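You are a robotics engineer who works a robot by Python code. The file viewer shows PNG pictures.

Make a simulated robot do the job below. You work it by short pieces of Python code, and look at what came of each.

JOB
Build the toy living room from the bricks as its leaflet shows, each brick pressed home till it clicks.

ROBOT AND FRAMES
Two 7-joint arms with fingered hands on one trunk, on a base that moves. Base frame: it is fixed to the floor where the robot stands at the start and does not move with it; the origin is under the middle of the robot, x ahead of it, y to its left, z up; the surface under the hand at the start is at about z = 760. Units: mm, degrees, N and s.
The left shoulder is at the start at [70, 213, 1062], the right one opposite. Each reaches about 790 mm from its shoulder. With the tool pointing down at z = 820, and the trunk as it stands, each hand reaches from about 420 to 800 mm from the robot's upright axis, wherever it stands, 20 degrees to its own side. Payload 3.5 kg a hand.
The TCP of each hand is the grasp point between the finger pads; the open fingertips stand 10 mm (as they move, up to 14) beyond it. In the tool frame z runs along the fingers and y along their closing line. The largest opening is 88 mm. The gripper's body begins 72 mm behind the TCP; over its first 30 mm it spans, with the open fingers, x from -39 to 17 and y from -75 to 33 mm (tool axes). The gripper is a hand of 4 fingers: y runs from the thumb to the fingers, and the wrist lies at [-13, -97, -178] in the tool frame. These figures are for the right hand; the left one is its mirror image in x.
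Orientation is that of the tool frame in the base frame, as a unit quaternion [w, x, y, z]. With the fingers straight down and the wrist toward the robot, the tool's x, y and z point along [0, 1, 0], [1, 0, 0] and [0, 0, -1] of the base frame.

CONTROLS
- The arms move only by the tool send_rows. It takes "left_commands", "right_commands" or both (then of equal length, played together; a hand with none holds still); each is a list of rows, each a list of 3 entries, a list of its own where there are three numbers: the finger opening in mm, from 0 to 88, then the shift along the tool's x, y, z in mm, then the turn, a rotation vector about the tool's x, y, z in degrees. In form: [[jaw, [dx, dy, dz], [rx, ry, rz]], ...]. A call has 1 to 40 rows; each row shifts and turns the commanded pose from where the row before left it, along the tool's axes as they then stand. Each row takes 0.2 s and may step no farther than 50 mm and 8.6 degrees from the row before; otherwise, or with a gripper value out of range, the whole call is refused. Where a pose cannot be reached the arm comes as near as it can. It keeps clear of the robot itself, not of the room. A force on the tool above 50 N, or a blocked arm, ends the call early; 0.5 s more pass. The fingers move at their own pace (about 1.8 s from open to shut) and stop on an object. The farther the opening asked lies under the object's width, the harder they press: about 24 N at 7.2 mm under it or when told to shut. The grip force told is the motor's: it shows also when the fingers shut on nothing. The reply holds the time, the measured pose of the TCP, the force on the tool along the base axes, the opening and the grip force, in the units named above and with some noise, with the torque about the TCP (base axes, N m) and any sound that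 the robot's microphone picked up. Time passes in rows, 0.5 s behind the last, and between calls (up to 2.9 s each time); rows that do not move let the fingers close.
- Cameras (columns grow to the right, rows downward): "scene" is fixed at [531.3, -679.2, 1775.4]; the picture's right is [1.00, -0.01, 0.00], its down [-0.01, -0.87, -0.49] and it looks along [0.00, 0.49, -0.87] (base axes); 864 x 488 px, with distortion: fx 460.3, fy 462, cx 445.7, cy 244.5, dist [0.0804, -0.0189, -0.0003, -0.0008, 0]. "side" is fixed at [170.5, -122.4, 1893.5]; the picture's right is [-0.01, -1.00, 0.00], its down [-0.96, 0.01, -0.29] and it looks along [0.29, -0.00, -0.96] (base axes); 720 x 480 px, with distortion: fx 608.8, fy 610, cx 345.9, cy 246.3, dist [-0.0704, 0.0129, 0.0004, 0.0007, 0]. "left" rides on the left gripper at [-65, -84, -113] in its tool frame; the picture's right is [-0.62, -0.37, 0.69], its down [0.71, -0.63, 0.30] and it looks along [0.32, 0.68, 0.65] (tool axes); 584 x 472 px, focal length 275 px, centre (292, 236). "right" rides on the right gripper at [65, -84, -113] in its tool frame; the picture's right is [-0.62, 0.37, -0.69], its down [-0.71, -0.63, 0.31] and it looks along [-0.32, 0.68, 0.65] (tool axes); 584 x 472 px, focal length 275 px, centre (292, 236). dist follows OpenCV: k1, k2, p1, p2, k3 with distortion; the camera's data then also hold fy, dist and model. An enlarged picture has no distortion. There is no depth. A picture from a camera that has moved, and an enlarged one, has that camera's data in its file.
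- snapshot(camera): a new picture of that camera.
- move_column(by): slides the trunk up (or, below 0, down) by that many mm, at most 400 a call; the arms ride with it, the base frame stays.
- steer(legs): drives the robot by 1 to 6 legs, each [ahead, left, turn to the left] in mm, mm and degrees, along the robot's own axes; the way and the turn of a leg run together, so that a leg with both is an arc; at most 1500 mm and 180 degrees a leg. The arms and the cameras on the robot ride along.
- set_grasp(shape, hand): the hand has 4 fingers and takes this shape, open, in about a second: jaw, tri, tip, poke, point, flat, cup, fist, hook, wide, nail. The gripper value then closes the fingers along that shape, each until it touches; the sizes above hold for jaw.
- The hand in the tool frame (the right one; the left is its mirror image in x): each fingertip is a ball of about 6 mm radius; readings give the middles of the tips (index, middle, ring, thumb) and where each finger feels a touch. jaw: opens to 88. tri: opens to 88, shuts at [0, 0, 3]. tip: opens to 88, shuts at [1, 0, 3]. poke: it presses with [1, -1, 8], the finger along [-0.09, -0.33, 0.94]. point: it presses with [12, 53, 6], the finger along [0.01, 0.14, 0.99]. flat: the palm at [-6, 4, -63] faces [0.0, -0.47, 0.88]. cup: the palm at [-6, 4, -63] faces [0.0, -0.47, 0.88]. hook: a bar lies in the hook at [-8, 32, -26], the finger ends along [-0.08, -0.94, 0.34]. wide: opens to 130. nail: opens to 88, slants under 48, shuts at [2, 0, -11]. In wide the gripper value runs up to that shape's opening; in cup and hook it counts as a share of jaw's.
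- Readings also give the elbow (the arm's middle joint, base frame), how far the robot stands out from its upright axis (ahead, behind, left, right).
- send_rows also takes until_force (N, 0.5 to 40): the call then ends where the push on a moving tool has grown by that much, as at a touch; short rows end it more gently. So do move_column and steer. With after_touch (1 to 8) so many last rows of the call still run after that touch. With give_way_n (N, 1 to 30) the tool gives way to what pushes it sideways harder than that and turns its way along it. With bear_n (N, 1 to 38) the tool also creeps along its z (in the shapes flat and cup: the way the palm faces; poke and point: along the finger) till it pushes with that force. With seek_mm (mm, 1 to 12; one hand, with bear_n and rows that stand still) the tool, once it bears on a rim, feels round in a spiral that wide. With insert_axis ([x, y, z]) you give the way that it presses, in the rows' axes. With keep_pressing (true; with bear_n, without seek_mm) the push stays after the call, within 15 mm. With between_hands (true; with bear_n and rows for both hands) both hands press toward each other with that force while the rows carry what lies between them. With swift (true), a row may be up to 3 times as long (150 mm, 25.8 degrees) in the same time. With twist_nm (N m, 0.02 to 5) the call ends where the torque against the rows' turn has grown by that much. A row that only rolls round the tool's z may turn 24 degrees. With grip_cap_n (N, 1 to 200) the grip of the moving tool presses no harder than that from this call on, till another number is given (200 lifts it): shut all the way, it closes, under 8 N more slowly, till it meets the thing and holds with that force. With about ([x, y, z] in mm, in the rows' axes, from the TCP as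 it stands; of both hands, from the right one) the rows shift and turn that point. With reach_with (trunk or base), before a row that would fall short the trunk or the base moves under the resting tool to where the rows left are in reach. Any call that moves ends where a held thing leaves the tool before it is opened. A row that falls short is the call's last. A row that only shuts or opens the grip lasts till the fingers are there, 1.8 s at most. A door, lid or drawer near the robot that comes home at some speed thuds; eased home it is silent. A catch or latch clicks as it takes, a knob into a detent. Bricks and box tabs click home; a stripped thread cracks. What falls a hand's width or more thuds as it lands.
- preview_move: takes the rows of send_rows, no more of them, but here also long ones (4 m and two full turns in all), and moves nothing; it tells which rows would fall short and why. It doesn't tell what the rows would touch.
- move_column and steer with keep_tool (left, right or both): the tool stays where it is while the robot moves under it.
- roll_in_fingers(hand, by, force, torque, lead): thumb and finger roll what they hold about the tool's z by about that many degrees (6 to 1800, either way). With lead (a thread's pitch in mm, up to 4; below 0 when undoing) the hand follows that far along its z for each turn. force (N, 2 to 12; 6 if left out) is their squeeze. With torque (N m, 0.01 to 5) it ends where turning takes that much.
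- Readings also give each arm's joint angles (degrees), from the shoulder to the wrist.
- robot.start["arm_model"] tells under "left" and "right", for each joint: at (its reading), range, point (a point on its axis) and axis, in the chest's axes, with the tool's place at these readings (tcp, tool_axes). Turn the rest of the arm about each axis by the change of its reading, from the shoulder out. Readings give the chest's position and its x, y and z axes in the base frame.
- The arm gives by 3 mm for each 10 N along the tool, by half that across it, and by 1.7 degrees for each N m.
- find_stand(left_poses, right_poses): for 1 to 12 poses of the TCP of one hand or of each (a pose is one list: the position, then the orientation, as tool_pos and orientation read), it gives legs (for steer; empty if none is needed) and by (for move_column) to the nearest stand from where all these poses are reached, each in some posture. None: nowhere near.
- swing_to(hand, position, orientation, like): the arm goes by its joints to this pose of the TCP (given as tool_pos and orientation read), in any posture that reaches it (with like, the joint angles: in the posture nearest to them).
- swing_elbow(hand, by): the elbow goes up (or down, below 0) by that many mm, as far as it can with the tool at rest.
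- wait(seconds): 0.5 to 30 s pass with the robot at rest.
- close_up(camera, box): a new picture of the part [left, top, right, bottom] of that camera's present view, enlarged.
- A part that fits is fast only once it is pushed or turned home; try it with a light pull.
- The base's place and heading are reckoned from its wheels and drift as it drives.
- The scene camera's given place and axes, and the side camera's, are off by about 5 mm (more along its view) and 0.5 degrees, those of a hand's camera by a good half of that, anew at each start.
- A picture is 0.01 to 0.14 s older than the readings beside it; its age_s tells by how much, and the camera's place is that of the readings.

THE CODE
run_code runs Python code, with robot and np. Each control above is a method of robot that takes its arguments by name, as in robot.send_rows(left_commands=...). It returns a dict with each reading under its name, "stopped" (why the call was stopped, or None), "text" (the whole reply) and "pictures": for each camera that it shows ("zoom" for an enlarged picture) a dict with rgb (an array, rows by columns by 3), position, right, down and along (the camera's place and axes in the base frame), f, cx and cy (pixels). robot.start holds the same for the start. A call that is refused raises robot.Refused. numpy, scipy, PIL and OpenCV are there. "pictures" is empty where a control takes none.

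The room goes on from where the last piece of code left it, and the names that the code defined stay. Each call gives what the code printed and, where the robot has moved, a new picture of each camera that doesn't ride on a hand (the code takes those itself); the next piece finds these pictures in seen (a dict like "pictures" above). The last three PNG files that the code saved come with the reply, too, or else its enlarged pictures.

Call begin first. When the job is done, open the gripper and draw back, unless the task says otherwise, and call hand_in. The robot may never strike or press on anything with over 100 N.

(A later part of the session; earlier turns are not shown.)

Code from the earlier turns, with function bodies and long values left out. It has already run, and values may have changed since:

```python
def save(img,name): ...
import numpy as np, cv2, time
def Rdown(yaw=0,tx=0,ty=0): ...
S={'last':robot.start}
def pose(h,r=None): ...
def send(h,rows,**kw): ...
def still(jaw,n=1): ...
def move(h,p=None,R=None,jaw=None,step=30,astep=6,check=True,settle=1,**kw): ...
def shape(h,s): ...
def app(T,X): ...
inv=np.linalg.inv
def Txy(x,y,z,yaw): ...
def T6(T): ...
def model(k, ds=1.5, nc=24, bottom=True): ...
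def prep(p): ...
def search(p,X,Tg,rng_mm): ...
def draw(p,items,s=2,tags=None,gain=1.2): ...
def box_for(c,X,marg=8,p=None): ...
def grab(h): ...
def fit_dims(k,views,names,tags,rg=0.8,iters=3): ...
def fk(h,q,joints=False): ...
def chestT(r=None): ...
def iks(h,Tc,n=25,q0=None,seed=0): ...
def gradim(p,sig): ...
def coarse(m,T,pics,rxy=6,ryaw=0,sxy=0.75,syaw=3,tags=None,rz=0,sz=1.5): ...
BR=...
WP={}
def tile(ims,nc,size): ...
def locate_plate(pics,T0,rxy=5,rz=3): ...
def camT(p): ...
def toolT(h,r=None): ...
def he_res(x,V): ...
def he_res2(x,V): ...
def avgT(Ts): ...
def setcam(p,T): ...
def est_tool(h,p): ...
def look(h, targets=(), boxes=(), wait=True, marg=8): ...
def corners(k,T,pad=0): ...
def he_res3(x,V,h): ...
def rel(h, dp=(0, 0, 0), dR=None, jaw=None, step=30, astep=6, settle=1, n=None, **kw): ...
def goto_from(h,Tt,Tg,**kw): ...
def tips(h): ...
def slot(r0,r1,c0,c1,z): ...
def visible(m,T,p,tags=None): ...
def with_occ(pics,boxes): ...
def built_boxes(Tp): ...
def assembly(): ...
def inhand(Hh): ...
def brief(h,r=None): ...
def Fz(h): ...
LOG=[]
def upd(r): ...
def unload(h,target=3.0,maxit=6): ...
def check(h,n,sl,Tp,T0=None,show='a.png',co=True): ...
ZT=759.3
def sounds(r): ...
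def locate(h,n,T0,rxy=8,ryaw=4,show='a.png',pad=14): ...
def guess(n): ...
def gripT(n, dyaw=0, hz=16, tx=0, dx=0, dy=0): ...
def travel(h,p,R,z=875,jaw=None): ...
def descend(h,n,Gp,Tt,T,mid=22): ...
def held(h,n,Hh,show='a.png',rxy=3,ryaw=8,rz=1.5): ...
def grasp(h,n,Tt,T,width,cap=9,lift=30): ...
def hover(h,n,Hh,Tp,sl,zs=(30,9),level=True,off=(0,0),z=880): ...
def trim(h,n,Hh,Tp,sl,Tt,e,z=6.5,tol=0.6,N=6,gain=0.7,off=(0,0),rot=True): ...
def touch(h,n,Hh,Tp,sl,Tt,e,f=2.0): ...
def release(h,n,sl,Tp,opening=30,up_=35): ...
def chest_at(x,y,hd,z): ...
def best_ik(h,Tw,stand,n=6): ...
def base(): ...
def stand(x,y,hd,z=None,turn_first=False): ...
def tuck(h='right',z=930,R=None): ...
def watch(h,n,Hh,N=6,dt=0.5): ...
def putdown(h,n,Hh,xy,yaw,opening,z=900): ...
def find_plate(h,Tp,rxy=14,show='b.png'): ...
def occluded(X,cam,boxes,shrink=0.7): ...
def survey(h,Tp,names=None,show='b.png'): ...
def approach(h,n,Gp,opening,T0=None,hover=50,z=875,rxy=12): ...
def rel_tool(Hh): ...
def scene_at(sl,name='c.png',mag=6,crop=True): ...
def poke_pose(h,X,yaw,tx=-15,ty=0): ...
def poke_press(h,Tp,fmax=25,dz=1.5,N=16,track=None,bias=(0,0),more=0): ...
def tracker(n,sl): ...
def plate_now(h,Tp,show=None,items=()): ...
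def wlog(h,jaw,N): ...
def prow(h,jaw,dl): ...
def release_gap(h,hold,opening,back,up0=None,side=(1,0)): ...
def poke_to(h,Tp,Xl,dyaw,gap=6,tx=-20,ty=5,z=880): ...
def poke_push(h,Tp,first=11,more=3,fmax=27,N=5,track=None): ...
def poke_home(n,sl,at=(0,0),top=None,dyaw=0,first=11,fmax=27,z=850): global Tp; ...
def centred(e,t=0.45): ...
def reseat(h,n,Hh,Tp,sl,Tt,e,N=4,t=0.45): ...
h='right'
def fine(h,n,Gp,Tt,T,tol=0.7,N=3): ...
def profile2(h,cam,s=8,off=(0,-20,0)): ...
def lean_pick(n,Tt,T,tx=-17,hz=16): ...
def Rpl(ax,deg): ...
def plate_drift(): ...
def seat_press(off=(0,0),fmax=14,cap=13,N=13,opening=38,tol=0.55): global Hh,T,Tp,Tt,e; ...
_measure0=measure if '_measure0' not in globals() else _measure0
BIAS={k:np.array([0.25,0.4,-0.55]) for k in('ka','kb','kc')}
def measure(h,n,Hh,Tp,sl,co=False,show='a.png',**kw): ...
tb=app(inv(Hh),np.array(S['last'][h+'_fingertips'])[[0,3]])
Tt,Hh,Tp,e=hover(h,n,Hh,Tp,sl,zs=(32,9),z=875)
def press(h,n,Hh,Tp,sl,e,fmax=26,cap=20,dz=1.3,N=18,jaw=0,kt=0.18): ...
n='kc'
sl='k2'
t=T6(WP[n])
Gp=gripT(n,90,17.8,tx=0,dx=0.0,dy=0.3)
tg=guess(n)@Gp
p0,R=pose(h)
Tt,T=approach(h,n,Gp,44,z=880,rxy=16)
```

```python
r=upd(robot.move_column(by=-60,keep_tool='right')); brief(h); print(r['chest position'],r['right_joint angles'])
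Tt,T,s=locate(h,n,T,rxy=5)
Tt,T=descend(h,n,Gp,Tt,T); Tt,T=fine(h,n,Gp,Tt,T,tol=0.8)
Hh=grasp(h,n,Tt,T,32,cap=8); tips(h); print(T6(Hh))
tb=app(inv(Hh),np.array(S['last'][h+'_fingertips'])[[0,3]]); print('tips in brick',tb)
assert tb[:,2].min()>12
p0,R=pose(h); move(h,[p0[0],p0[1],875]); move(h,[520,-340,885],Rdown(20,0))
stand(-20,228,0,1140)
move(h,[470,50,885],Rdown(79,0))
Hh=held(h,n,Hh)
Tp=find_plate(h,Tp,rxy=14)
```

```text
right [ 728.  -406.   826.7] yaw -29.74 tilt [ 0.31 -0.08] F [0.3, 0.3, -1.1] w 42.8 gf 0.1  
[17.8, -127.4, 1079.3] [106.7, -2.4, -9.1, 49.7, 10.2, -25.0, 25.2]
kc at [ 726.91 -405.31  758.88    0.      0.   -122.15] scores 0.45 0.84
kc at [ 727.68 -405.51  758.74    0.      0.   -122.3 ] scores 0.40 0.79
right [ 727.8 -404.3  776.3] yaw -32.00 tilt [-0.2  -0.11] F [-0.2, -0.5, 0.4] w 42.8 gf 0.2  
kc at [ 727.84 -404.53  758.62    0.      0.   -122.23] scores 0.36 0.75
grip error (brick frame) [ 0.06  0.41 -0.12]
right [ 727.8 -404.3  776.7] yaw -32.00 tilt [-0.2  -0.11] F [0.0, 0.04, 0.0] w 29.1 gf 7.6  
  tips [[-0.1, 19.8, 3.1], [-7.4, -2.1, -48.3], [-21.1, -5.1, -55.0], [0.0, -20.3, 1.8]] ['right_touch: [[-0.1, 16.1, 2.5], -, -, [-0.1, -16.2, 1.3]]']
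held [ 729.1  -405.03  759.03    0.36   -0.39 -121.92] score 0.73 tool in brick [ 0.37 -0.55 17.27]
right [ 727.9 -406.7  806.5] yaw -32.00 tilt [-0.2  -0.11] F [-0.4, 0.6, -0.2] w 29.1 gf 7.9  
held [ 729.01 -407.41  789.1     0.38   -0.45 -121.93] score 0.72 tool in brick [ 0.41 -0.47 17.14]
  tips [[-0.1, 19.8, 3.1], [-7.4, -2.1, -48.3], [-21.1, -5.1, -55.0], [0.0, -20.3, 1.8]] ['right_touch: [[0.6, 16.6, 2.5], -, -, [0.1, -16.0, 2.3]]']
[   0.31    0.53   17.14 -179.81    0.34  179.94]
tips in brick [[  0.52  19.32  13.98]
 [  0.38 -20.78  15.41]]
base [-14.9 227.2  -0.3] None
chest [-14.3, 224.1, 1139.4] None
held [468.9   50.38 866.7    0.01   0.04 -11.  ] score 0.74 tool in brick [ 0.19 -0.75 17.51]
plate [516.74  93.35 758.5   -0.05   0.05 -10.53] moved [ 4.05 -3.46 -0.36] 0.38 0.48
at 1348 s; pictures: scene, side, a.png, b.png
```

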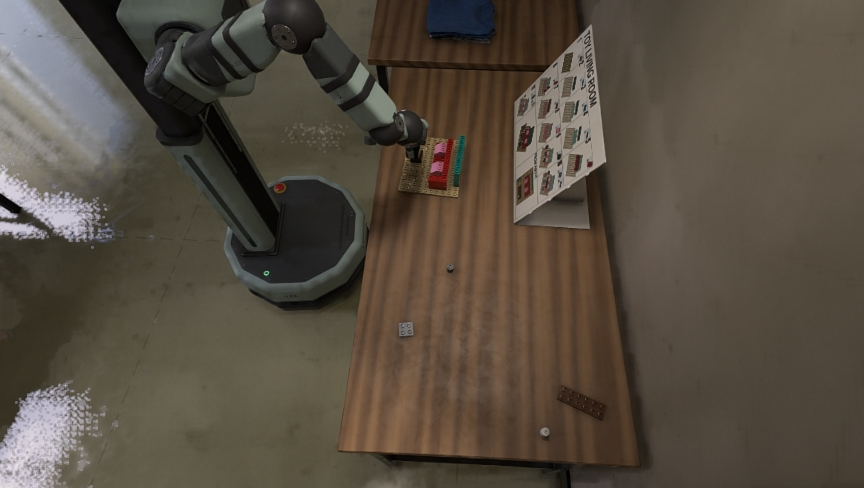

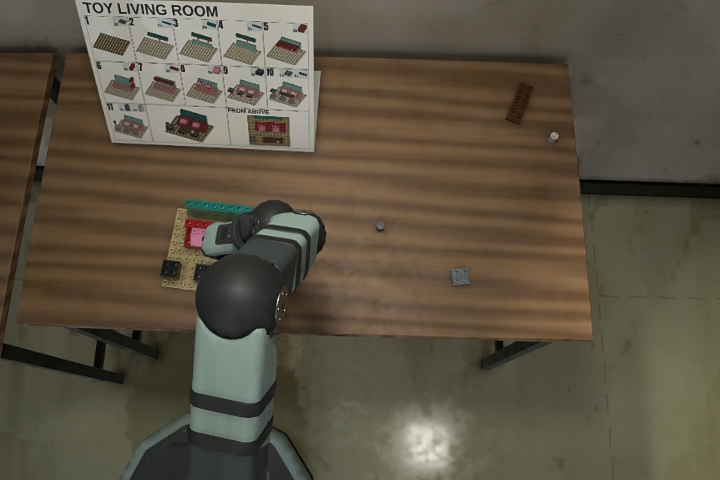

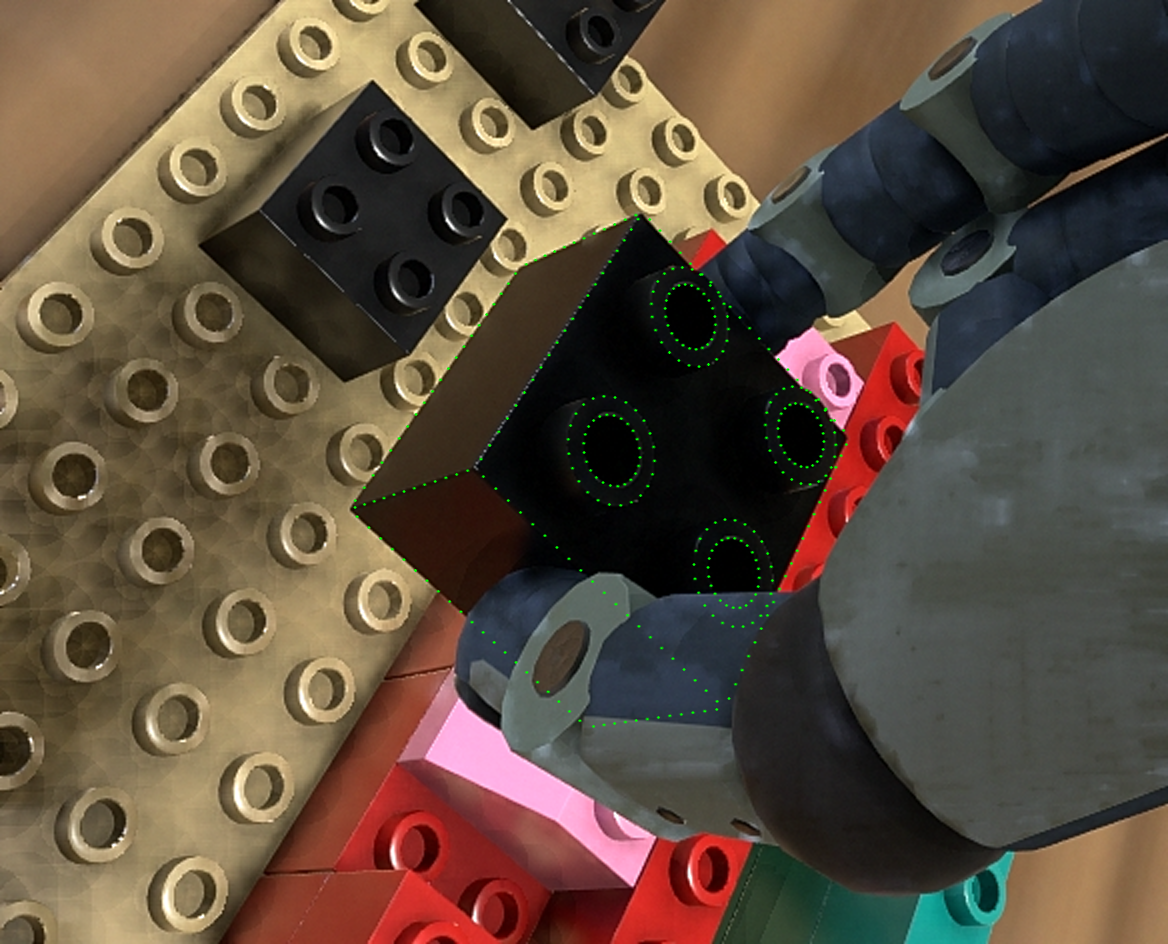

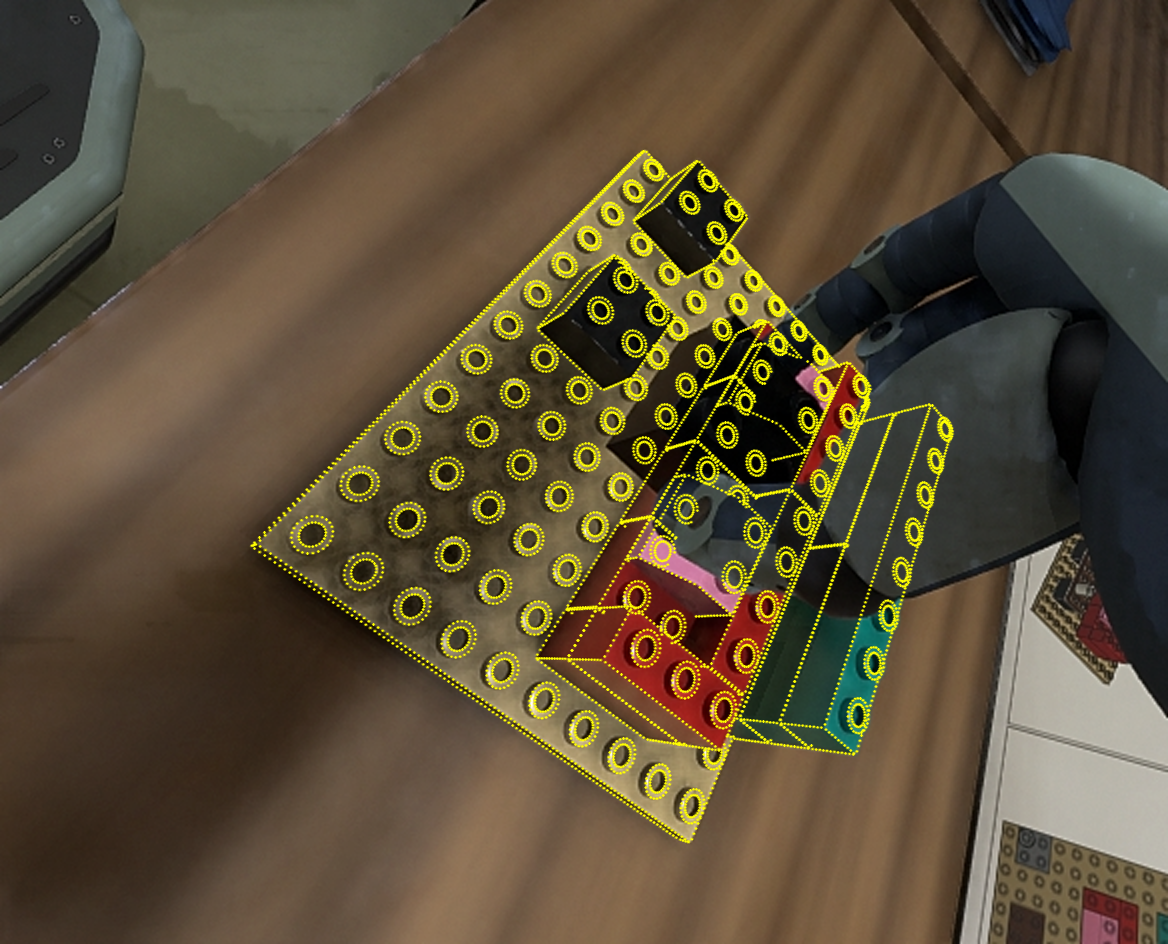

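```python
Tt,Hh,Tp,e=hover(h,n,Hh,Tp,sl,zs=(32,9),z=875)
assert np.abs(e[:2]).max()<3
print(seat_press(fmax=15))
```

```text
brick in slot [ 1.03 -1.39 32.14 -0.07 -0.14  0.03] scores 0.74 0.50 plate [515.91  92.99 759.28 -10.44]
right [461.8  54.6 792.6] yaw 79.45 tilt [ 0.23 -0.02] F [0.0, 0.5, -0.6] w 29.1 gf 8.4  
brick in slot [ 0.62  1.06  8.46 -0.26 -0.   -0.02] scores 0.71 0.47 plate [516.53  92.82 759.24 -10.45]
brick in slot [ 0.6   0.78  6.92 -0.25 -0.   -0.01] scores 0.72 0.48 plate [515.36  93.05 759.82 -10.41]
right [460.   54.4 791. ] yaw 79.45 tilt [ 0.23 -0.02] F [0.19, -0.11, -0.14] w 29.1 gf 8.1  
right [459.5  53.9 786.1] yaw 79.45 tilt [ 0.23 -0.02] F [0.0, 0.9, 1.5] w 28.7 gf 8.1 STOP: stopped in row 8 (right hand): the force on the tool changed by as much as was asked; the  
brick in slot [ 0.34  0.51  2.78  0.1  -0.25 -0.03] scores 0.72 0.45 plate [515.48  92.47 759.23 -10.4 ]
  tips [[0.9, 18.9, 3.1], [-7.4, -2.1, -48.3], [-21.1, -5.1, -55.0], [0.0, -20.3, 1.8]] ['right_touch: [[-0.2, 15.9, 2.5], -, -, [0.1, -15.0, 1.7]]']
centred True
right [459.5  53.7 785.8] yaw 79.45 tilt [ 0.23 -0.02] F [0.63, 0.35, 3.19] w 26.9 gf 10.1  
brick in slot [ 0.29  0.49  2.67 -1.04 -0.64 -0.11] scores 0.70 0.45 plate [515.48  92.44 759.23 -10.43]
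right [459.5  53.7 785.7] yaw 79.45 tilt [ 0.23 -0.02] F [0.23, 0.09, 3.65] w 26.9 gf 10.4  
brick in slot [ 0.31  0.49  2.65 -1.16 -0.61 -0.12] scores 0.71 0.45 plate [515.52  92.45 759.2  -10.42]
right [460.8  55.2 785.1] yaw 79.45 tilt [ 0.11 -0.01] F [0.28, -0.17, 5.33] w 26.9 gf 10.3  
brick in slot [ 0.35  0.56  2.45 -1.25 -0.39 -0.16] scores 0.71 0.45 plate [515.86  93.52 758.76 -10.41]
right [460.3  54.7 783.9] yaw 79.45 tilt [ 0.11 -0.01] F [-0.24, 0.71, 6.68] w 28.5 gf 12.0  
brick in slot [ 0.33  0.48  2.37 -0.69 -0.24 -0.16] scores 0.72 0.45 plate [515.63  92.51 758.8  -10.44]
right [461.6  53.9 784.3] yaw 79.33 tilt [ 0.22 -0.14] F [-0.97, -0.24, 8.73] w 28.4 gf 13.1  
brick in slot [ 0.32  0.49  1.83 -0.45  2.27  0.04] scores 0.71 0.46 plate [516.03  92.72 759.71 -10.46]
right [461.3  54.  784.1] yaw 79.22 tilt [ 0.09 -0.24] F [0.58, -1.15, 9.58] w 28.4 gf 13.4  
brick in slot [ 0.34  0.51  1.8  -0.45  2.2   0.04] scores 0.72 0.45 plate [516.29  92.33 759.39 -10.49]
right [460.8  55.2 782.5] yaw 79.22 tilt [ 0.09 -0.24] F [-0.16, -0.49, 9.72] w 28.4 gf 13.4  
brick in slot [ 0.33  0.47  0.66 -0.58 -0.47  0.1 ] scores 0.69 0.45 plate [516.04  93.51 759.39 -10.41]
  ** t=1368.0 ['heard: click']
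right [460.8  55.2 781.3] yaw 79.33 tilt [ 0.09 -0.24] F [-0.31, -1.66, 10.87] w 28.4 gf 13.2  ['heard: click']
brick in slot [ 0.33  0.49 -0.63 -0.23  0.1   0.03] scores 0.71 0.45 plate [516.44  92.82 760.   -10.45]
  tips [[0.4, 18.4, 3.2], [-7.4, -2.1, -48.3], [-20.7, -3.6, -54.8], [0.1, -20.7, 1.8]] ['right_touch: [[0.2, 16.0, 3.4], -, -, [0.2, -15.9, 1.6]]']
tips in plate [[-47.76 -29.42  18.2 ]
 [-47.64 -68.52  19.65]] [(1368.0, ['heard: click'])]
right [460.4  53.9 780.4] yaw 79.33 tilt [ 0.11 -0.01] F [0.08, -0.01, -0.11] w 38.2 gf 0.0  
  tips [[0.2, 25.5, 2.8], [-6.9, -3.7, -39.8], [-21.4, -6.0, -48.2], [-0.6, -25.4, 2.2]] []
right [460.5  53.9 826.5] yaw 79.33 tilt [ 0.23 -0.02] F [0.0, 0.2, -0.4] w 38.9 gf 0.0  
  tips [[0.2, 25.5, 2.8], [-6.9, -3.7, -39.8], [-21.2, -5.6, -46.1], [-0.6, -25.4, 2.2]] []
brick in slot [ 0.26  0.36 -0.71 -0.26  0.15  0.  ] scores 0.77 0.53 plate [516.73  92.6  758.87 -10.42]
[(1368.0, ['heard: click'])]
True
at 1374 s; pictures: scene, side, a.png
```

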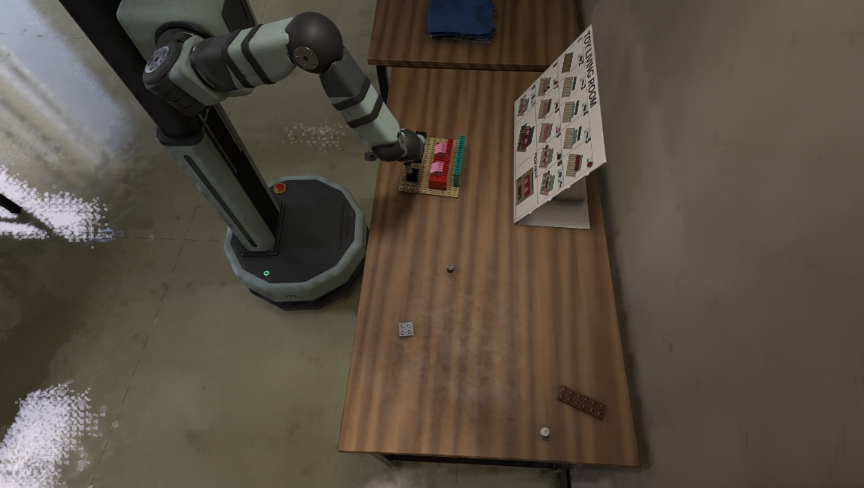

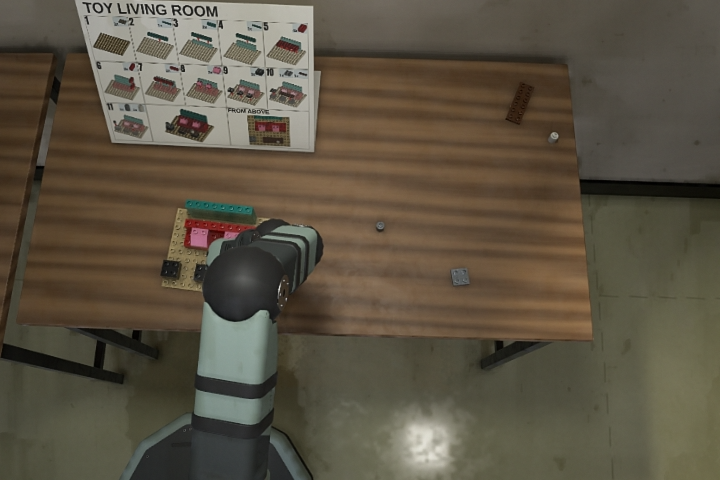

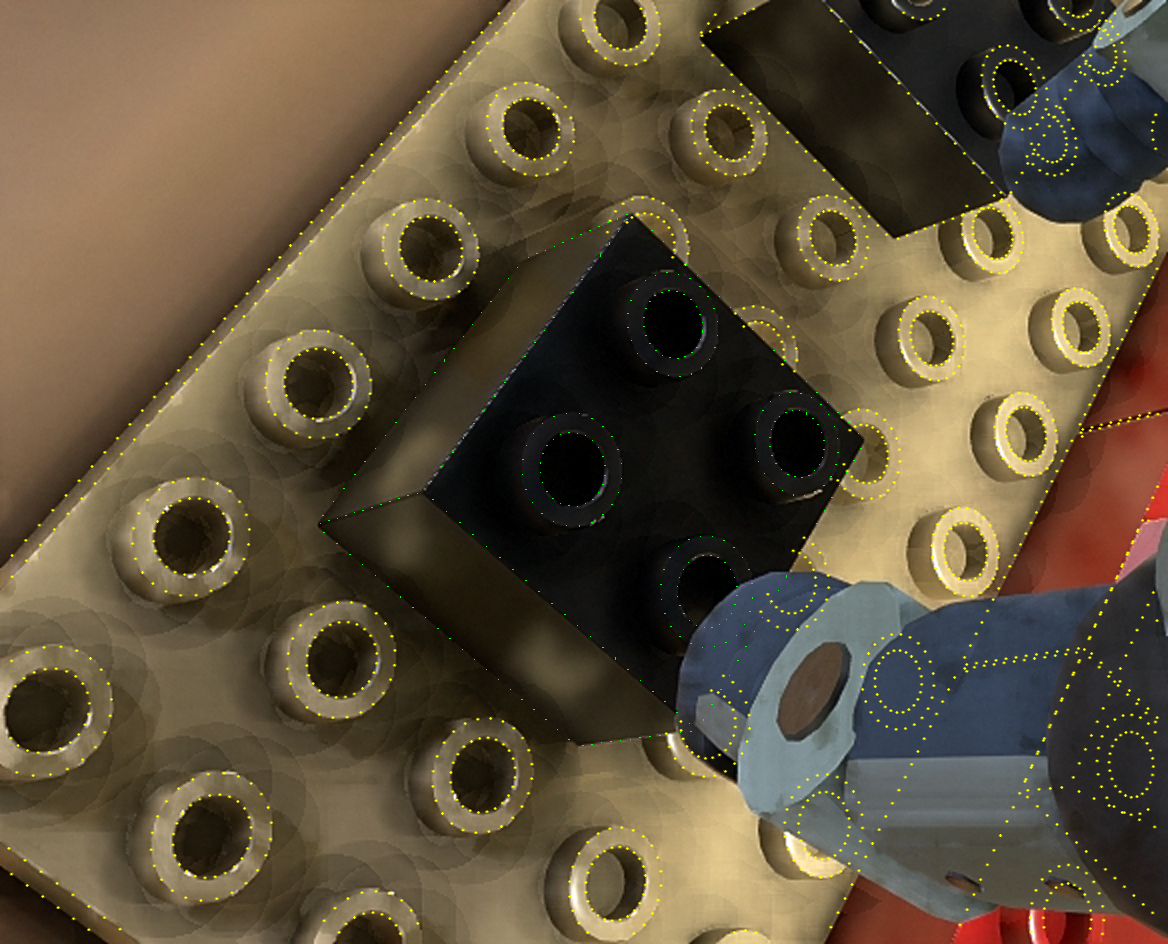

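```python
n='gp'; sl='gp'
OFF=np.array([-9.,-26.]); print(BR[n],T6(WP[n]))
Gp=gripT(n,90,9.5,tx=0,dx=0.0,dy=0.3); tg=guess(n)@Gp
for st in [(-15,227,0,1140),(-20,120,0,1140),(-20,50,0,1140)]:
    o=best_ik(h,tg,st); print(st,None if o is None else (round(o[0]),o[1]))
p0,R=pose(h); move(h,[p0[0],p0[1],875]); move(h,[470,-100,885],Rdown(20,0),jaw=42)
stand(-20,100,0,1140)
Tt,T=approach(h,n,Gp,42,z=870,rxy=14); brief(h)
```

```text
((2, 2, 'plate'), (459, 276)) [ 450.14 -344.89  760.      0.      0.    -84.48]
(-15, 227, 0, 1140) (56, array([103.12,  62.43,  -1.27,  57.65, -25.65, -21.86, -55.53]))
(-20, 120, 0, 1140) (58, array([ 82.47,  82.01,  65.68,  86.37,  21.34,  -1.15, -89.98]))
(-20, 50, 0, 1140) (45, array([ 96.2 ,  79.19,  49.49,  99.04,  19.19,  10.7 , -82.11]))
base [-24.9  97.8  -0.3] None
gp at [ 438.47 -368.56  758.72    0.      0.    -87.23] scores 0.56 0.92
offset from survey [-11.67 -23.67] joints [125.9, 36.6, -30.8, 97.0, -34.3, 4.8, -45.2]
right [ 440.6 -367.8  818.7] yaw 5.27 tilt [-0.07 -0.25] F [0.18, 0.15, 0.0] w 41.4 gf 0.1
at 1383 s; pictures: scene, side, a.png
```

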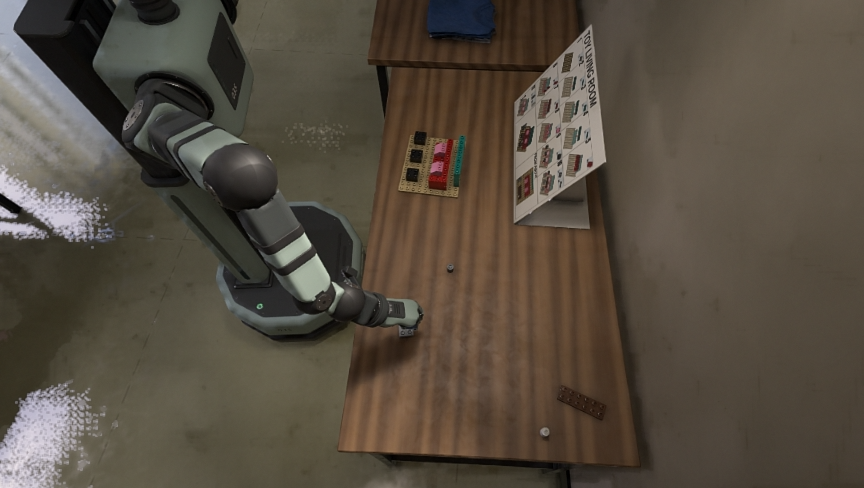

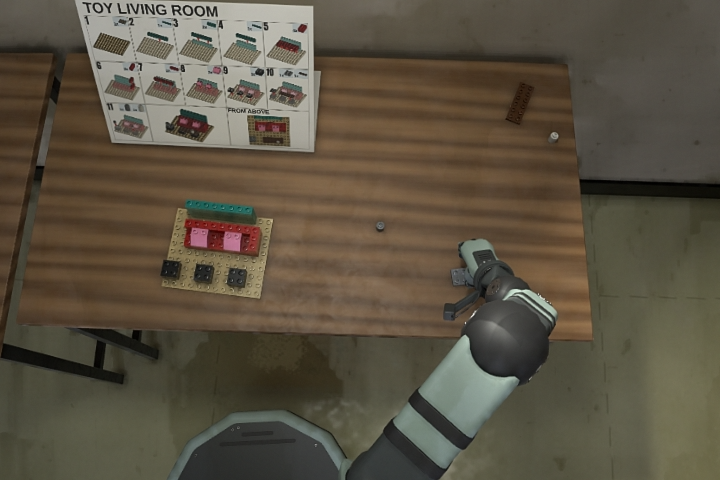

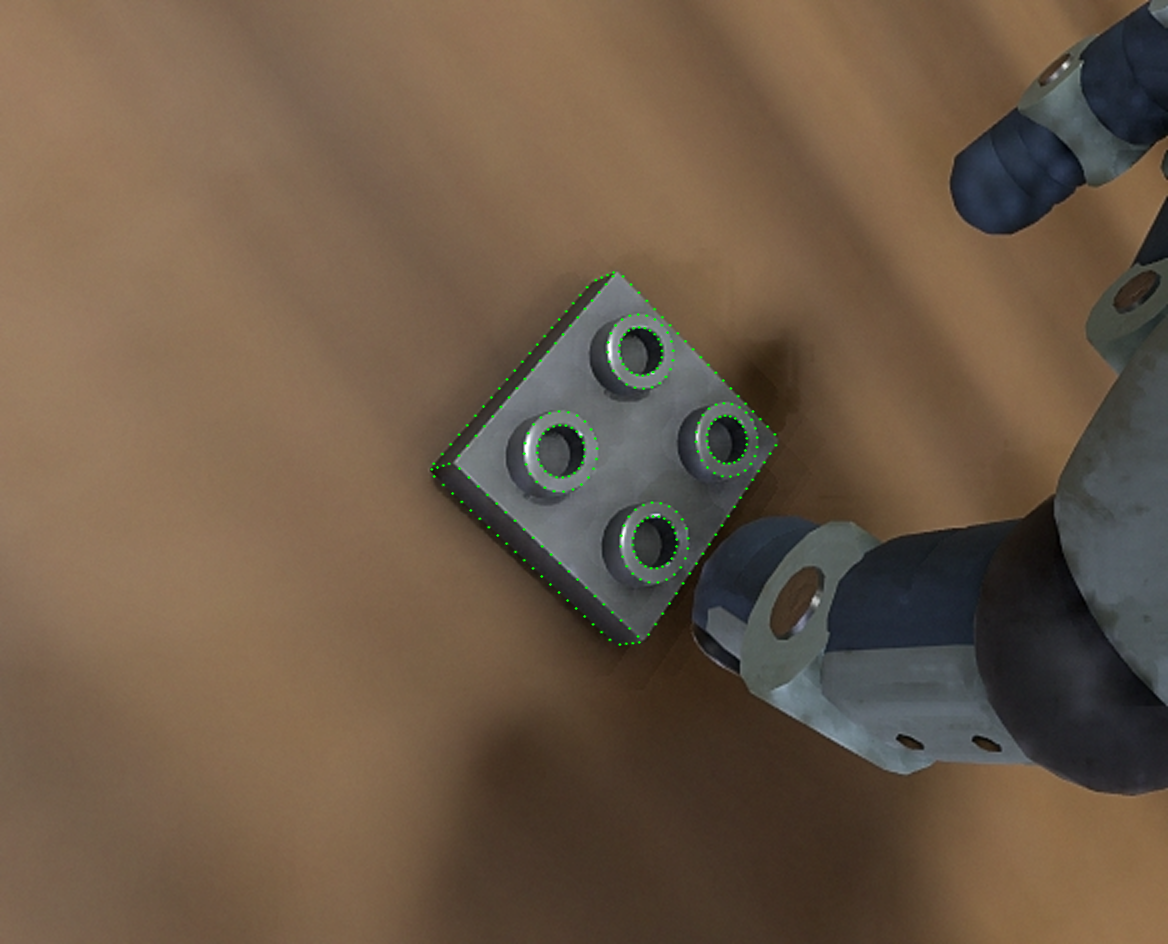

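```python
send(h,still(37,3))
Gp=gripT(n,90,12.5,tx=0,dx=-0.2,dy=0.4)
Tt,T=descend(h,n,Gp,Tt,T); Tt,T=fine(h,n,Gp,Tt,T,tol=0.7)
r=rel(h,[0,0,-6],step=0.5,until_force=2,settle=0); brief(h); tips(h)
Tt,T,s=locate(h,n,T,rxy=2,ryaw=2); print('tips in brick',app(inv(T)@Tt,np.array(S['last'][h+'_fingertips'])[[0,3]])); brief(h); tips(h)
```

```text
gp at [ 438.25 -368.08  758.79    0.      0.    -87.25] scores 0.40 0.78
right [ 441.3 -369.   772.3] yaw 2.59 tilt [-0.    0.16] F [0.6, -0.5, -0.4] w 38.3 gf 0.1  
gp at [ 439.96 -368.96  759.78    0.      0.    -87.16] scores 0.39 0.79
grip error (brick frame) [0.09 0.91 0.04]
gp at [ 439.93 -369.01  759.79    0.      0.    -87.13] scores 0.41 0.77
grip error [0.04 1.01 0.14]
gp at [ 438.88 -369.06  759.18    0.      0.    -87.24] scores 0.41 0.79
grip error [ 0.6  -0.96 -0.45]
gp at [ 439.49 -369.15  758.99    0.      0.    -87.21] scores 0.40 0.78
grip error [-0.41 -0.01  0.16]
right [ 439.  -368.1  770.2] yaw 2.68 tilt [0.08 0.25] F [-0.3, -0.1, 1.1] w 35.4 gf 0.1 STOP: stopped in row 10 (right hand): the force on the tool changed by as much as was asked; the 
  tips [[-0.6, 24.7, 3.7], [-6.9, -3.7, -39.8], [-20.5, -6.0, -47.0], [-0.4, -24.1, 1.9]] ['right_touch: [[3.6, 26.7, 10.8], -, -, -]']
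gp at [ 438.12 -368.84  759.21    0.      0.    -87.25] scores 0.41 0.79
tips in brick [[ -1.15  25.13   8.16]
 [ -0.67 -23.07   8.51]]
right [ 439.4 -367.7  769. ] yaw 2.68 tilt [0.08 0.25] F [-0.06, 0.18, 1.15] w 38.3 gf 0.0  
  tips [[0.2, 24.1, 2.2], [-6.9, -3.7, -39.8], [-20.5, -6.0, -47.0], [-0.4, -24.1, 1.9]] []
at 1395 s; pictures: scene, side, a.png
```

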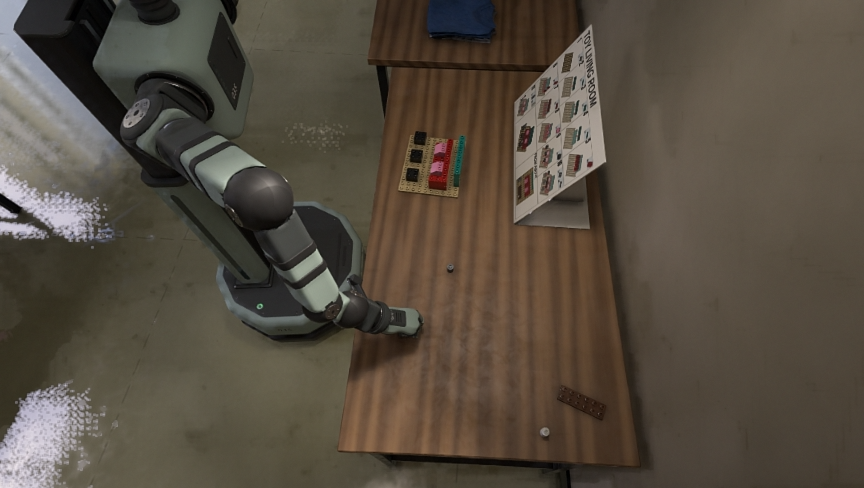

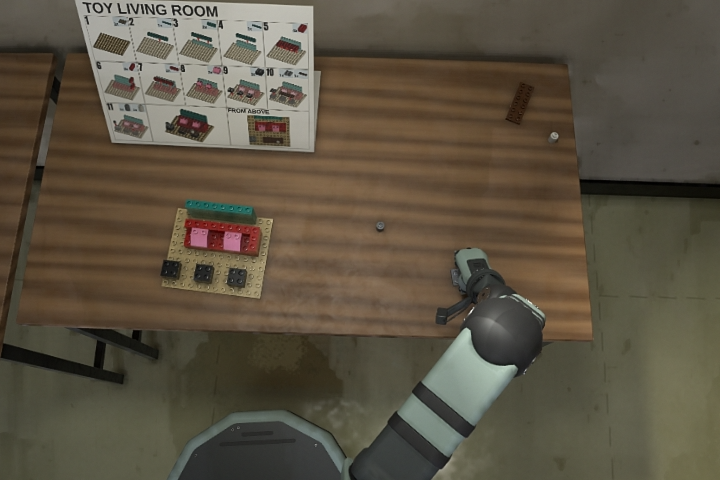

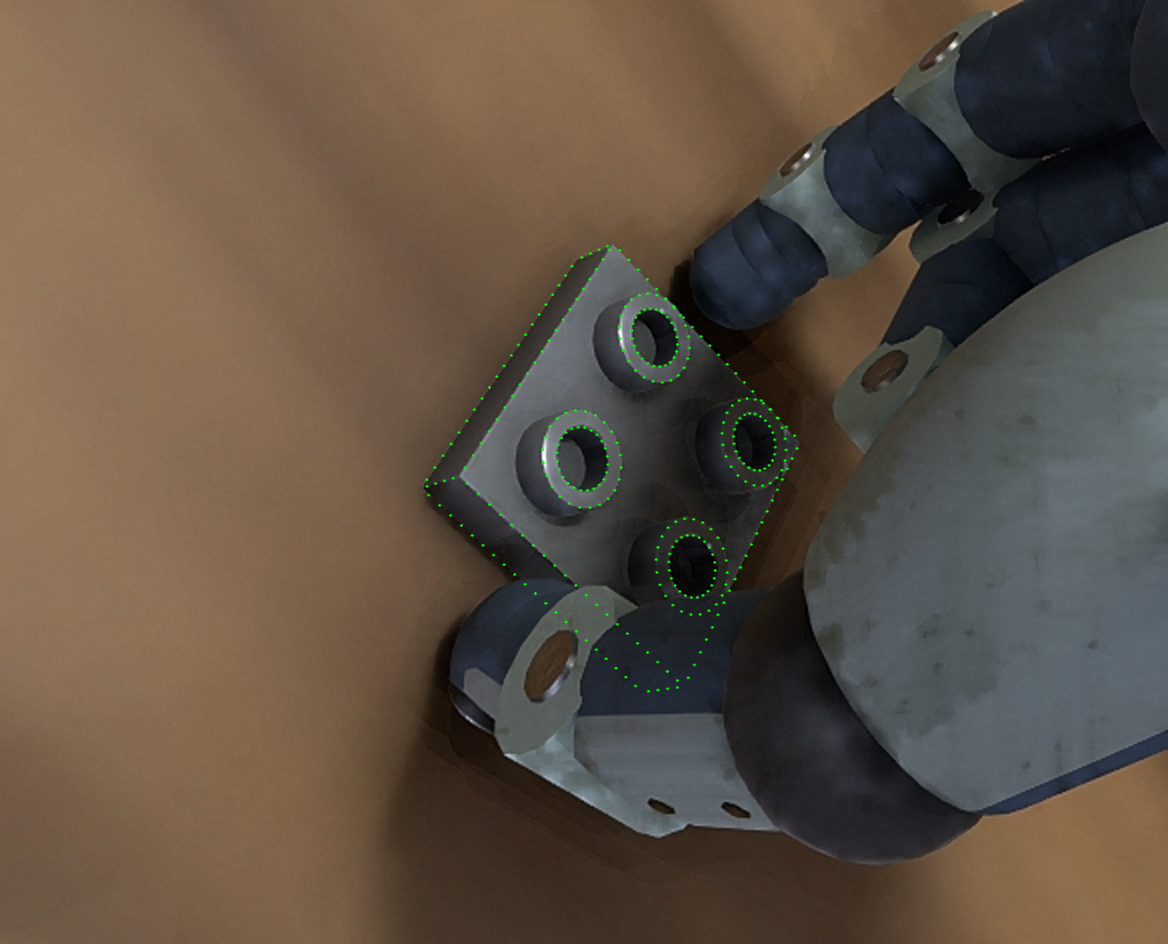

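```python
rel(h,[-0.6,0,-1.0],step=0.5,settle=2); brief(h); tips(h)
send(h,still(20,8),grip_cap_n=7); brief(h); tips(h)
Hh=held(h,n,inv(Tt)@T,show=None)
rel(h,[0,0,4],step=1,settle=2); brief(h); tips(h)
Hh=held(h,n,Hh,rz=2.25)
rel(h,[0,0,8],step=2,settle=2); brief(h); tips(h)
Hh=held(h,n,Hh,rz=2.25); print('tips in brick',app(inv(Hh),np.array(S['last'][h+'_fingertips'])[[0,3]]))
```

```text
right [ 438.7 -368.3  770.6] yaw 2.59 tilt [-0.17  0.16] F [-0.29, -0.21, 3.15] w 36.0 gf 0.0  
  tips [[0.4, 24.4, 4.7], [-6.9, -3.7, -39.8], [-20.5, -6.0, -47.0], [-0.4, -24.1, 1.9]] ['right_touch: [[2.5, 26.1, 10.1], -, -, -]']
right [ 439.2 -368.   770.4] yaw 2.68 tilt [0.08 0.25] F [0.52, 0.06, 3.73] w 28.8 gf 5.0  
  tips [[-0.7, 18.3, 2.1], [-7.5, -1.7, -48.2], [-21.6, -4.1, -54.1], [0.5, -21.7, 1.8]] ['right_touch: [[0.0, 15.1, 4.3], -, -, [-0.3, -16.7, 4.1]]']
held [ 439.02 -369.01  759.96   -0.05   -0.25  -86.98] score 0.72 tool in brick [-0.74  0.18 10.84]
right [ 439.6 -366.   773.5] yaw 2.68 tilt [0.08 0.25] F [0.68, -0.32, 3.18] w 20.5 gf 1.9  
  tips [[0.5, 14.3, 2.7], [-7.0, -3.3, -48.1], [-20.9, -3.5, -53.5], [0.6, -16.1, 2.1]] ['right_touch: [[-2.0, 15.2, 7.8], -, -, [-2.5, -15.7, 7.9]]']
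held [ 438.64 -367.98  758.58   -0.14   -0.24  -87.29] score 0.67 tool in brick [-0.29  0.79 14.82]
right [ 439.6 -368.7  780.9] yaw 2.68 tilt [0.08 0.25] F [0.4, -0.02, 0.13] w 17.6 gf 0.1 STOP: stopped in row 6 (right hand): the held thing left the tool; the commanded pose is now the 
  tips [[-0.3, 15.8, 3.1], [-6.4, -3.4, -40.1], [-21.4, -5.7, -46.7], [-0.1, -16.4, 3.2]] []
held [ 437.46 -370.08  759.01   -0.07   -0.36  -85.85] score 0.72 tool in brick [-1.08  2.04 21.17]
tips in brick [[ -0.4   17.82  18.05]
 [ -1.72 -14.05  19.79]]
at 1404 s; pictures: scene, side, a.png
```

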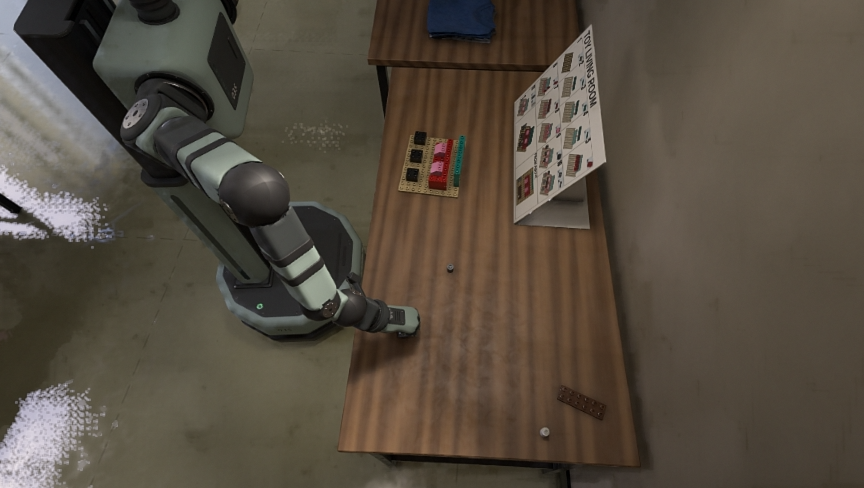

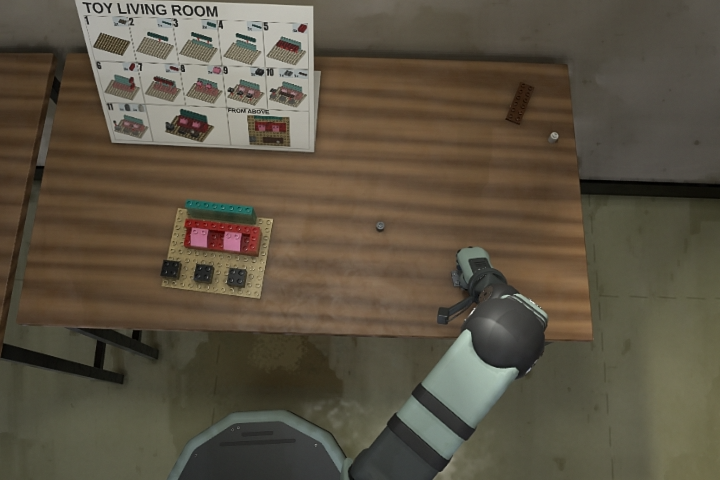

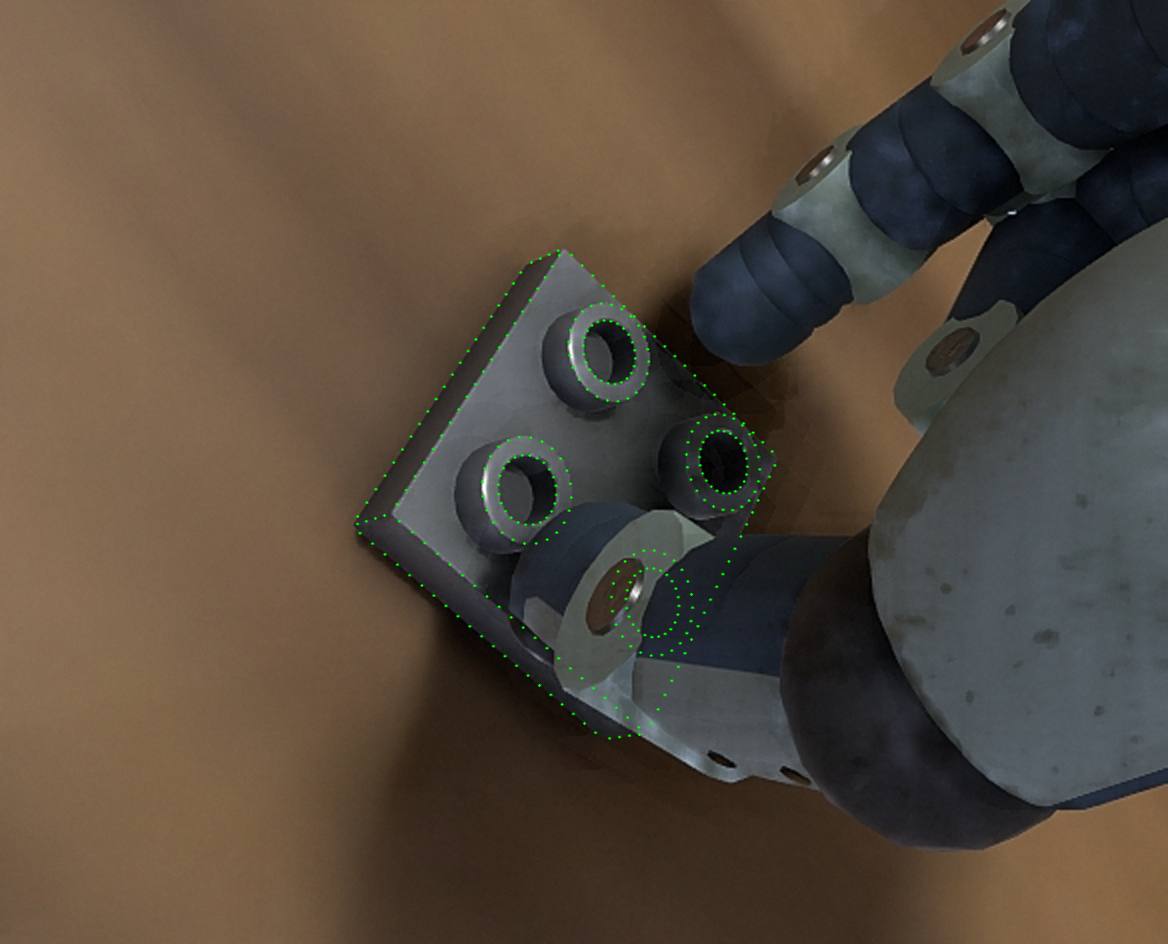

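```python
Tgp=Tt@Hh if False else look(h,wait=False)[0]@Hh
p0,R=pose(h); move(h,[p0[0],p0[1],870]); shape(h,'nail'); send(h,still(42,8),grip_cap_n=8)
move(h,[535,-220,900],Rdown(0,0,-50)); upd(robot.wait(seconds=0.5)); tips(h)
ims=[profile2(h,'scene',s=7,off=(-8,-32,0))]
send(h,still(28,5)); tips(h); ims.append(profile2(h,'scene',s=7,off=(-8,-32,0)))
send(h,still(14,5)); tips(h); ims.append(profile2(h,'scene',s=7,off=(-8,-32,0)))
save(np.hstack(ims[:2]),'a.png'); save(ims[2],'b.png')
```

```text
tips [[-0.4, 26.4, -10.8], [-7.3, -2.9, -38.5], [-20.9, -5.7, -46.5], [-0.4, -27.6, -10.8]] []
  tips [[2.4, 19.6, -10.0], [-7.3, -2.9, -38.5], [-20.9, -5.7, -46.5], [1.6, -19.8, -10.5]] []
  tips [[1.7, 12.9, -10.2], [-6.5, -2.7, -39.6], [-20.9, -5.7, -46.5], [2.0, -14.3, -11.7]] []
at 1416 s; pictures: scene, side, a.png, b.png
```

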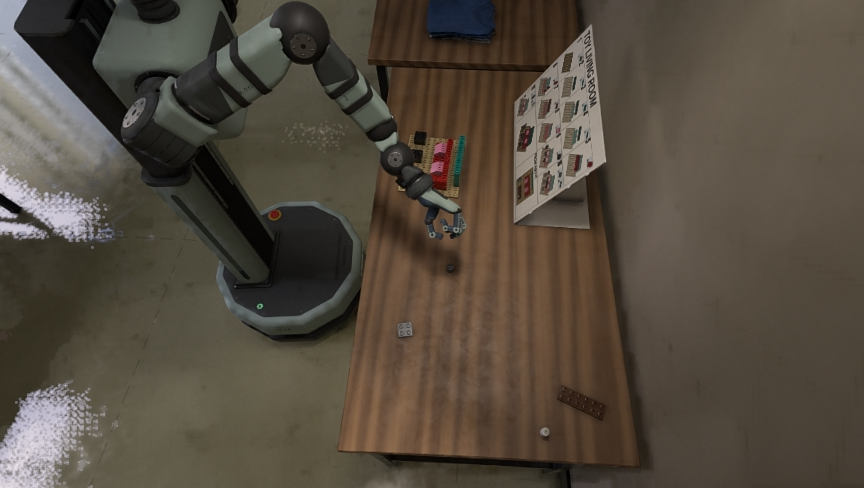

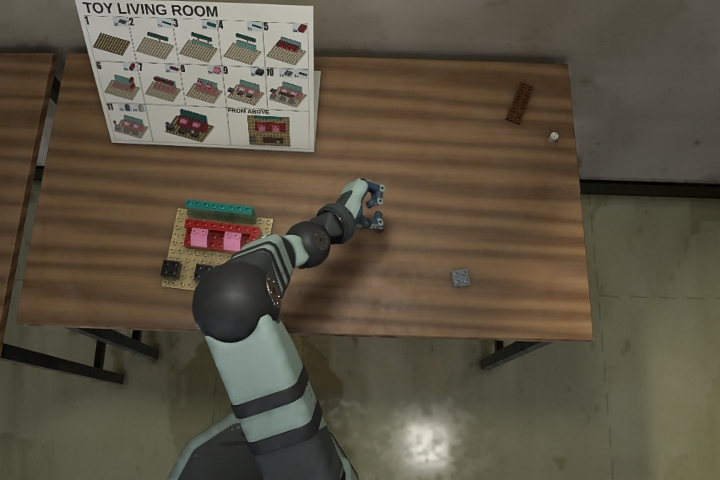

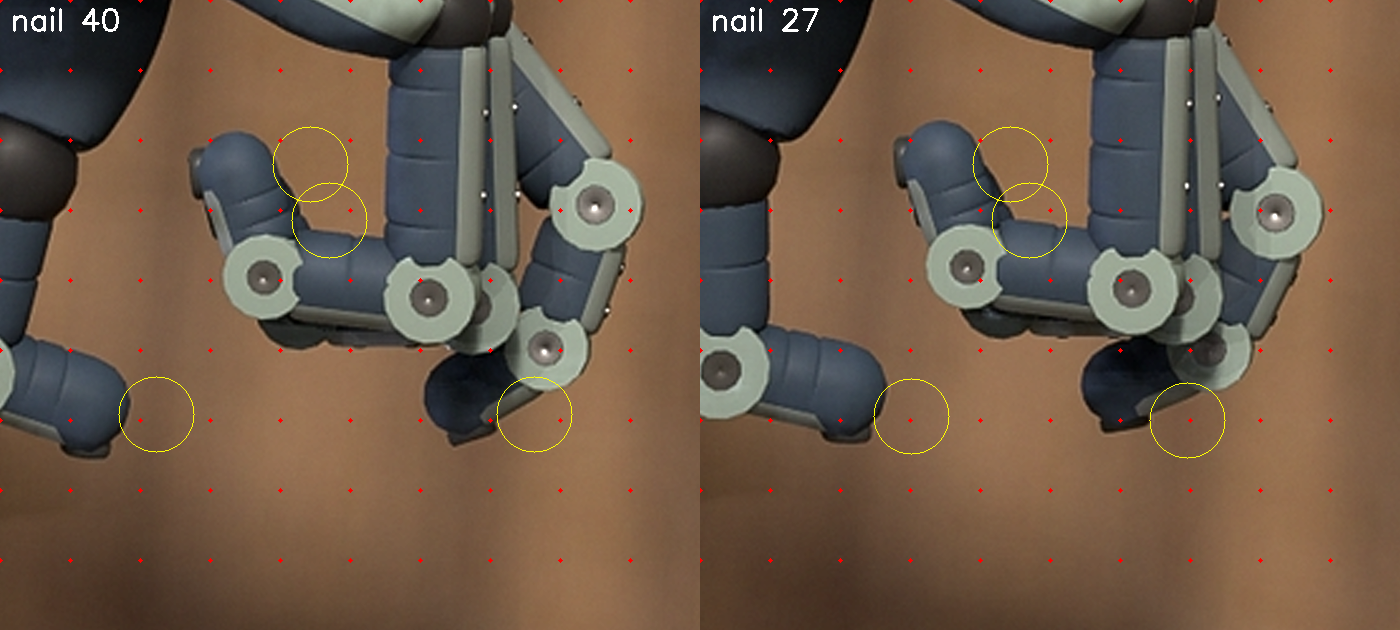

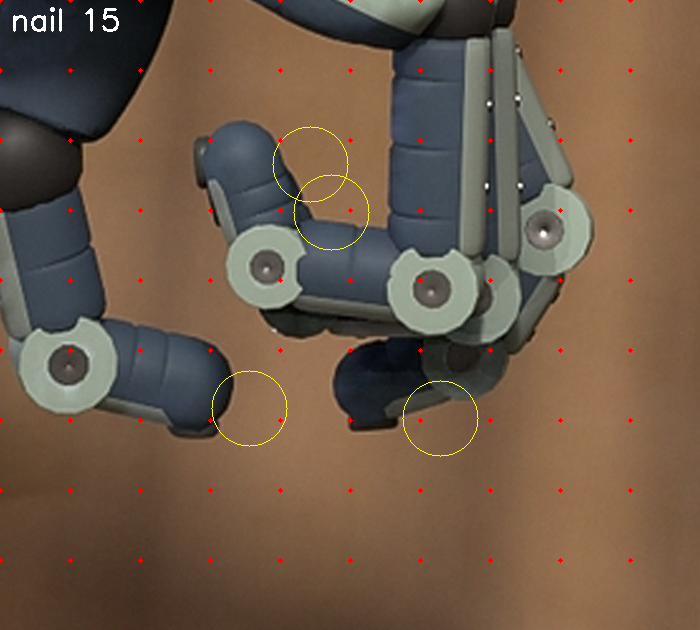

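```python
send(h,still(42,6)); move(h,[470,-300,880],Rdown(2,0))
Gp=gripT(n,90,1.0,tx=0,dx=-1.6,dy=0.4)
Tt,T=approach(h,n,Gp,42,T0=Txy(Tgp[0,3],Tgp[1,3],ZT,T6(Tgp)[5]),z=870,hover=45,rxy=6); brief(h)
Tt,T=descend(h,n,Gp,Tt,T); Tt,T=fine(h,n,Gp,Tt,T,tol=0.8); tips(h)
r=rel(h,[0,0,-8],step=0.5,until_force=2,settle=0); brief(h); tips(h)
Tt,T,s=locate(h,n,T,rxy=2,ryaw=2); print('tips in brick',app(inv(T)@Tt,np.array(S['last'][h+'_fingertips'])[[0,3]])); brief(h); tips(h)
```

```text
gp at [ 437.3  -369.88  758.56    0.      0.    -85.72] scores 0.52 0.92
offset from survey [-12.84 -24.99] joints [129.0, 47.3, -21.1, 96.6, -21.5, 2.9, -53.2]
right [ 438.7 -372.1  803.9] yaw 4.13 tilt [-0.08 -0.08] F [-0.16, 0.01, 0.3] w 42.7 gf 0.0  
gp at [ 436.99 -369.74  759.12    0.      0.    -85.82] scores 0.48 0.85
right [ 437.1 -370.4  760.9] yaw 4.46 tilt [0.23 0.41] F [0.0, -0.9, 0.3] w 42.7 gf 0.1  
gp at [ 436.37 -369.31  759.05    0.      0.    -85.69] scores 0.42 0.82
grip error (brick frame) [-0.65  0.76  0.09]
  tips [[0.2, 27.1, -9.5], [-7.1, -2.8, -38.6], [-20.9, -5.7, -46.5], [-0.1, -27.3, -11.6]] []
right [ 437.7 -369.9  756.4] yaw 4.46 tilt [0.07 0.41] F [0.1, -0.3, 0.1] w 42.7 gf 0.1 STOP: stopped in row 13 (right hand): the force on the tool changed by as much as was asked; the 
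  tips [[-0.1, 26.6, -11.1], [-7.1, -2.8, -38.6], [-20.9, -5.7, -46.5], [-0.1, -27.3, -11.6]] ['right_touch: [[2.2, 25.1, -4.0], -, -, -]']
gp at [ 436.57 -369.31  759.57    0.      0.    -85.78] scores 0.34 0.79
tips in brick [[  1.16  28.26   7.6 ]
 [  1.38 -25.64   8.17]]
right [ 437.8 -370.   756.4] yaw 4.46 tilt [0.07 0.41] F [-0.6, 0.48, 0.92] w 42.7 gf 0.0  
  tips [[-0.1, 26.6, -11.1], [-7.1, -2.8, -38.6], [-20.9, -5.7, -46.5], [-0.1, -27.3, -11.6]] ['right_touch: [[2.8, 24.7, -4.6], -, -, -]']
at 1431 s; pictures: scene, side, a.png
```

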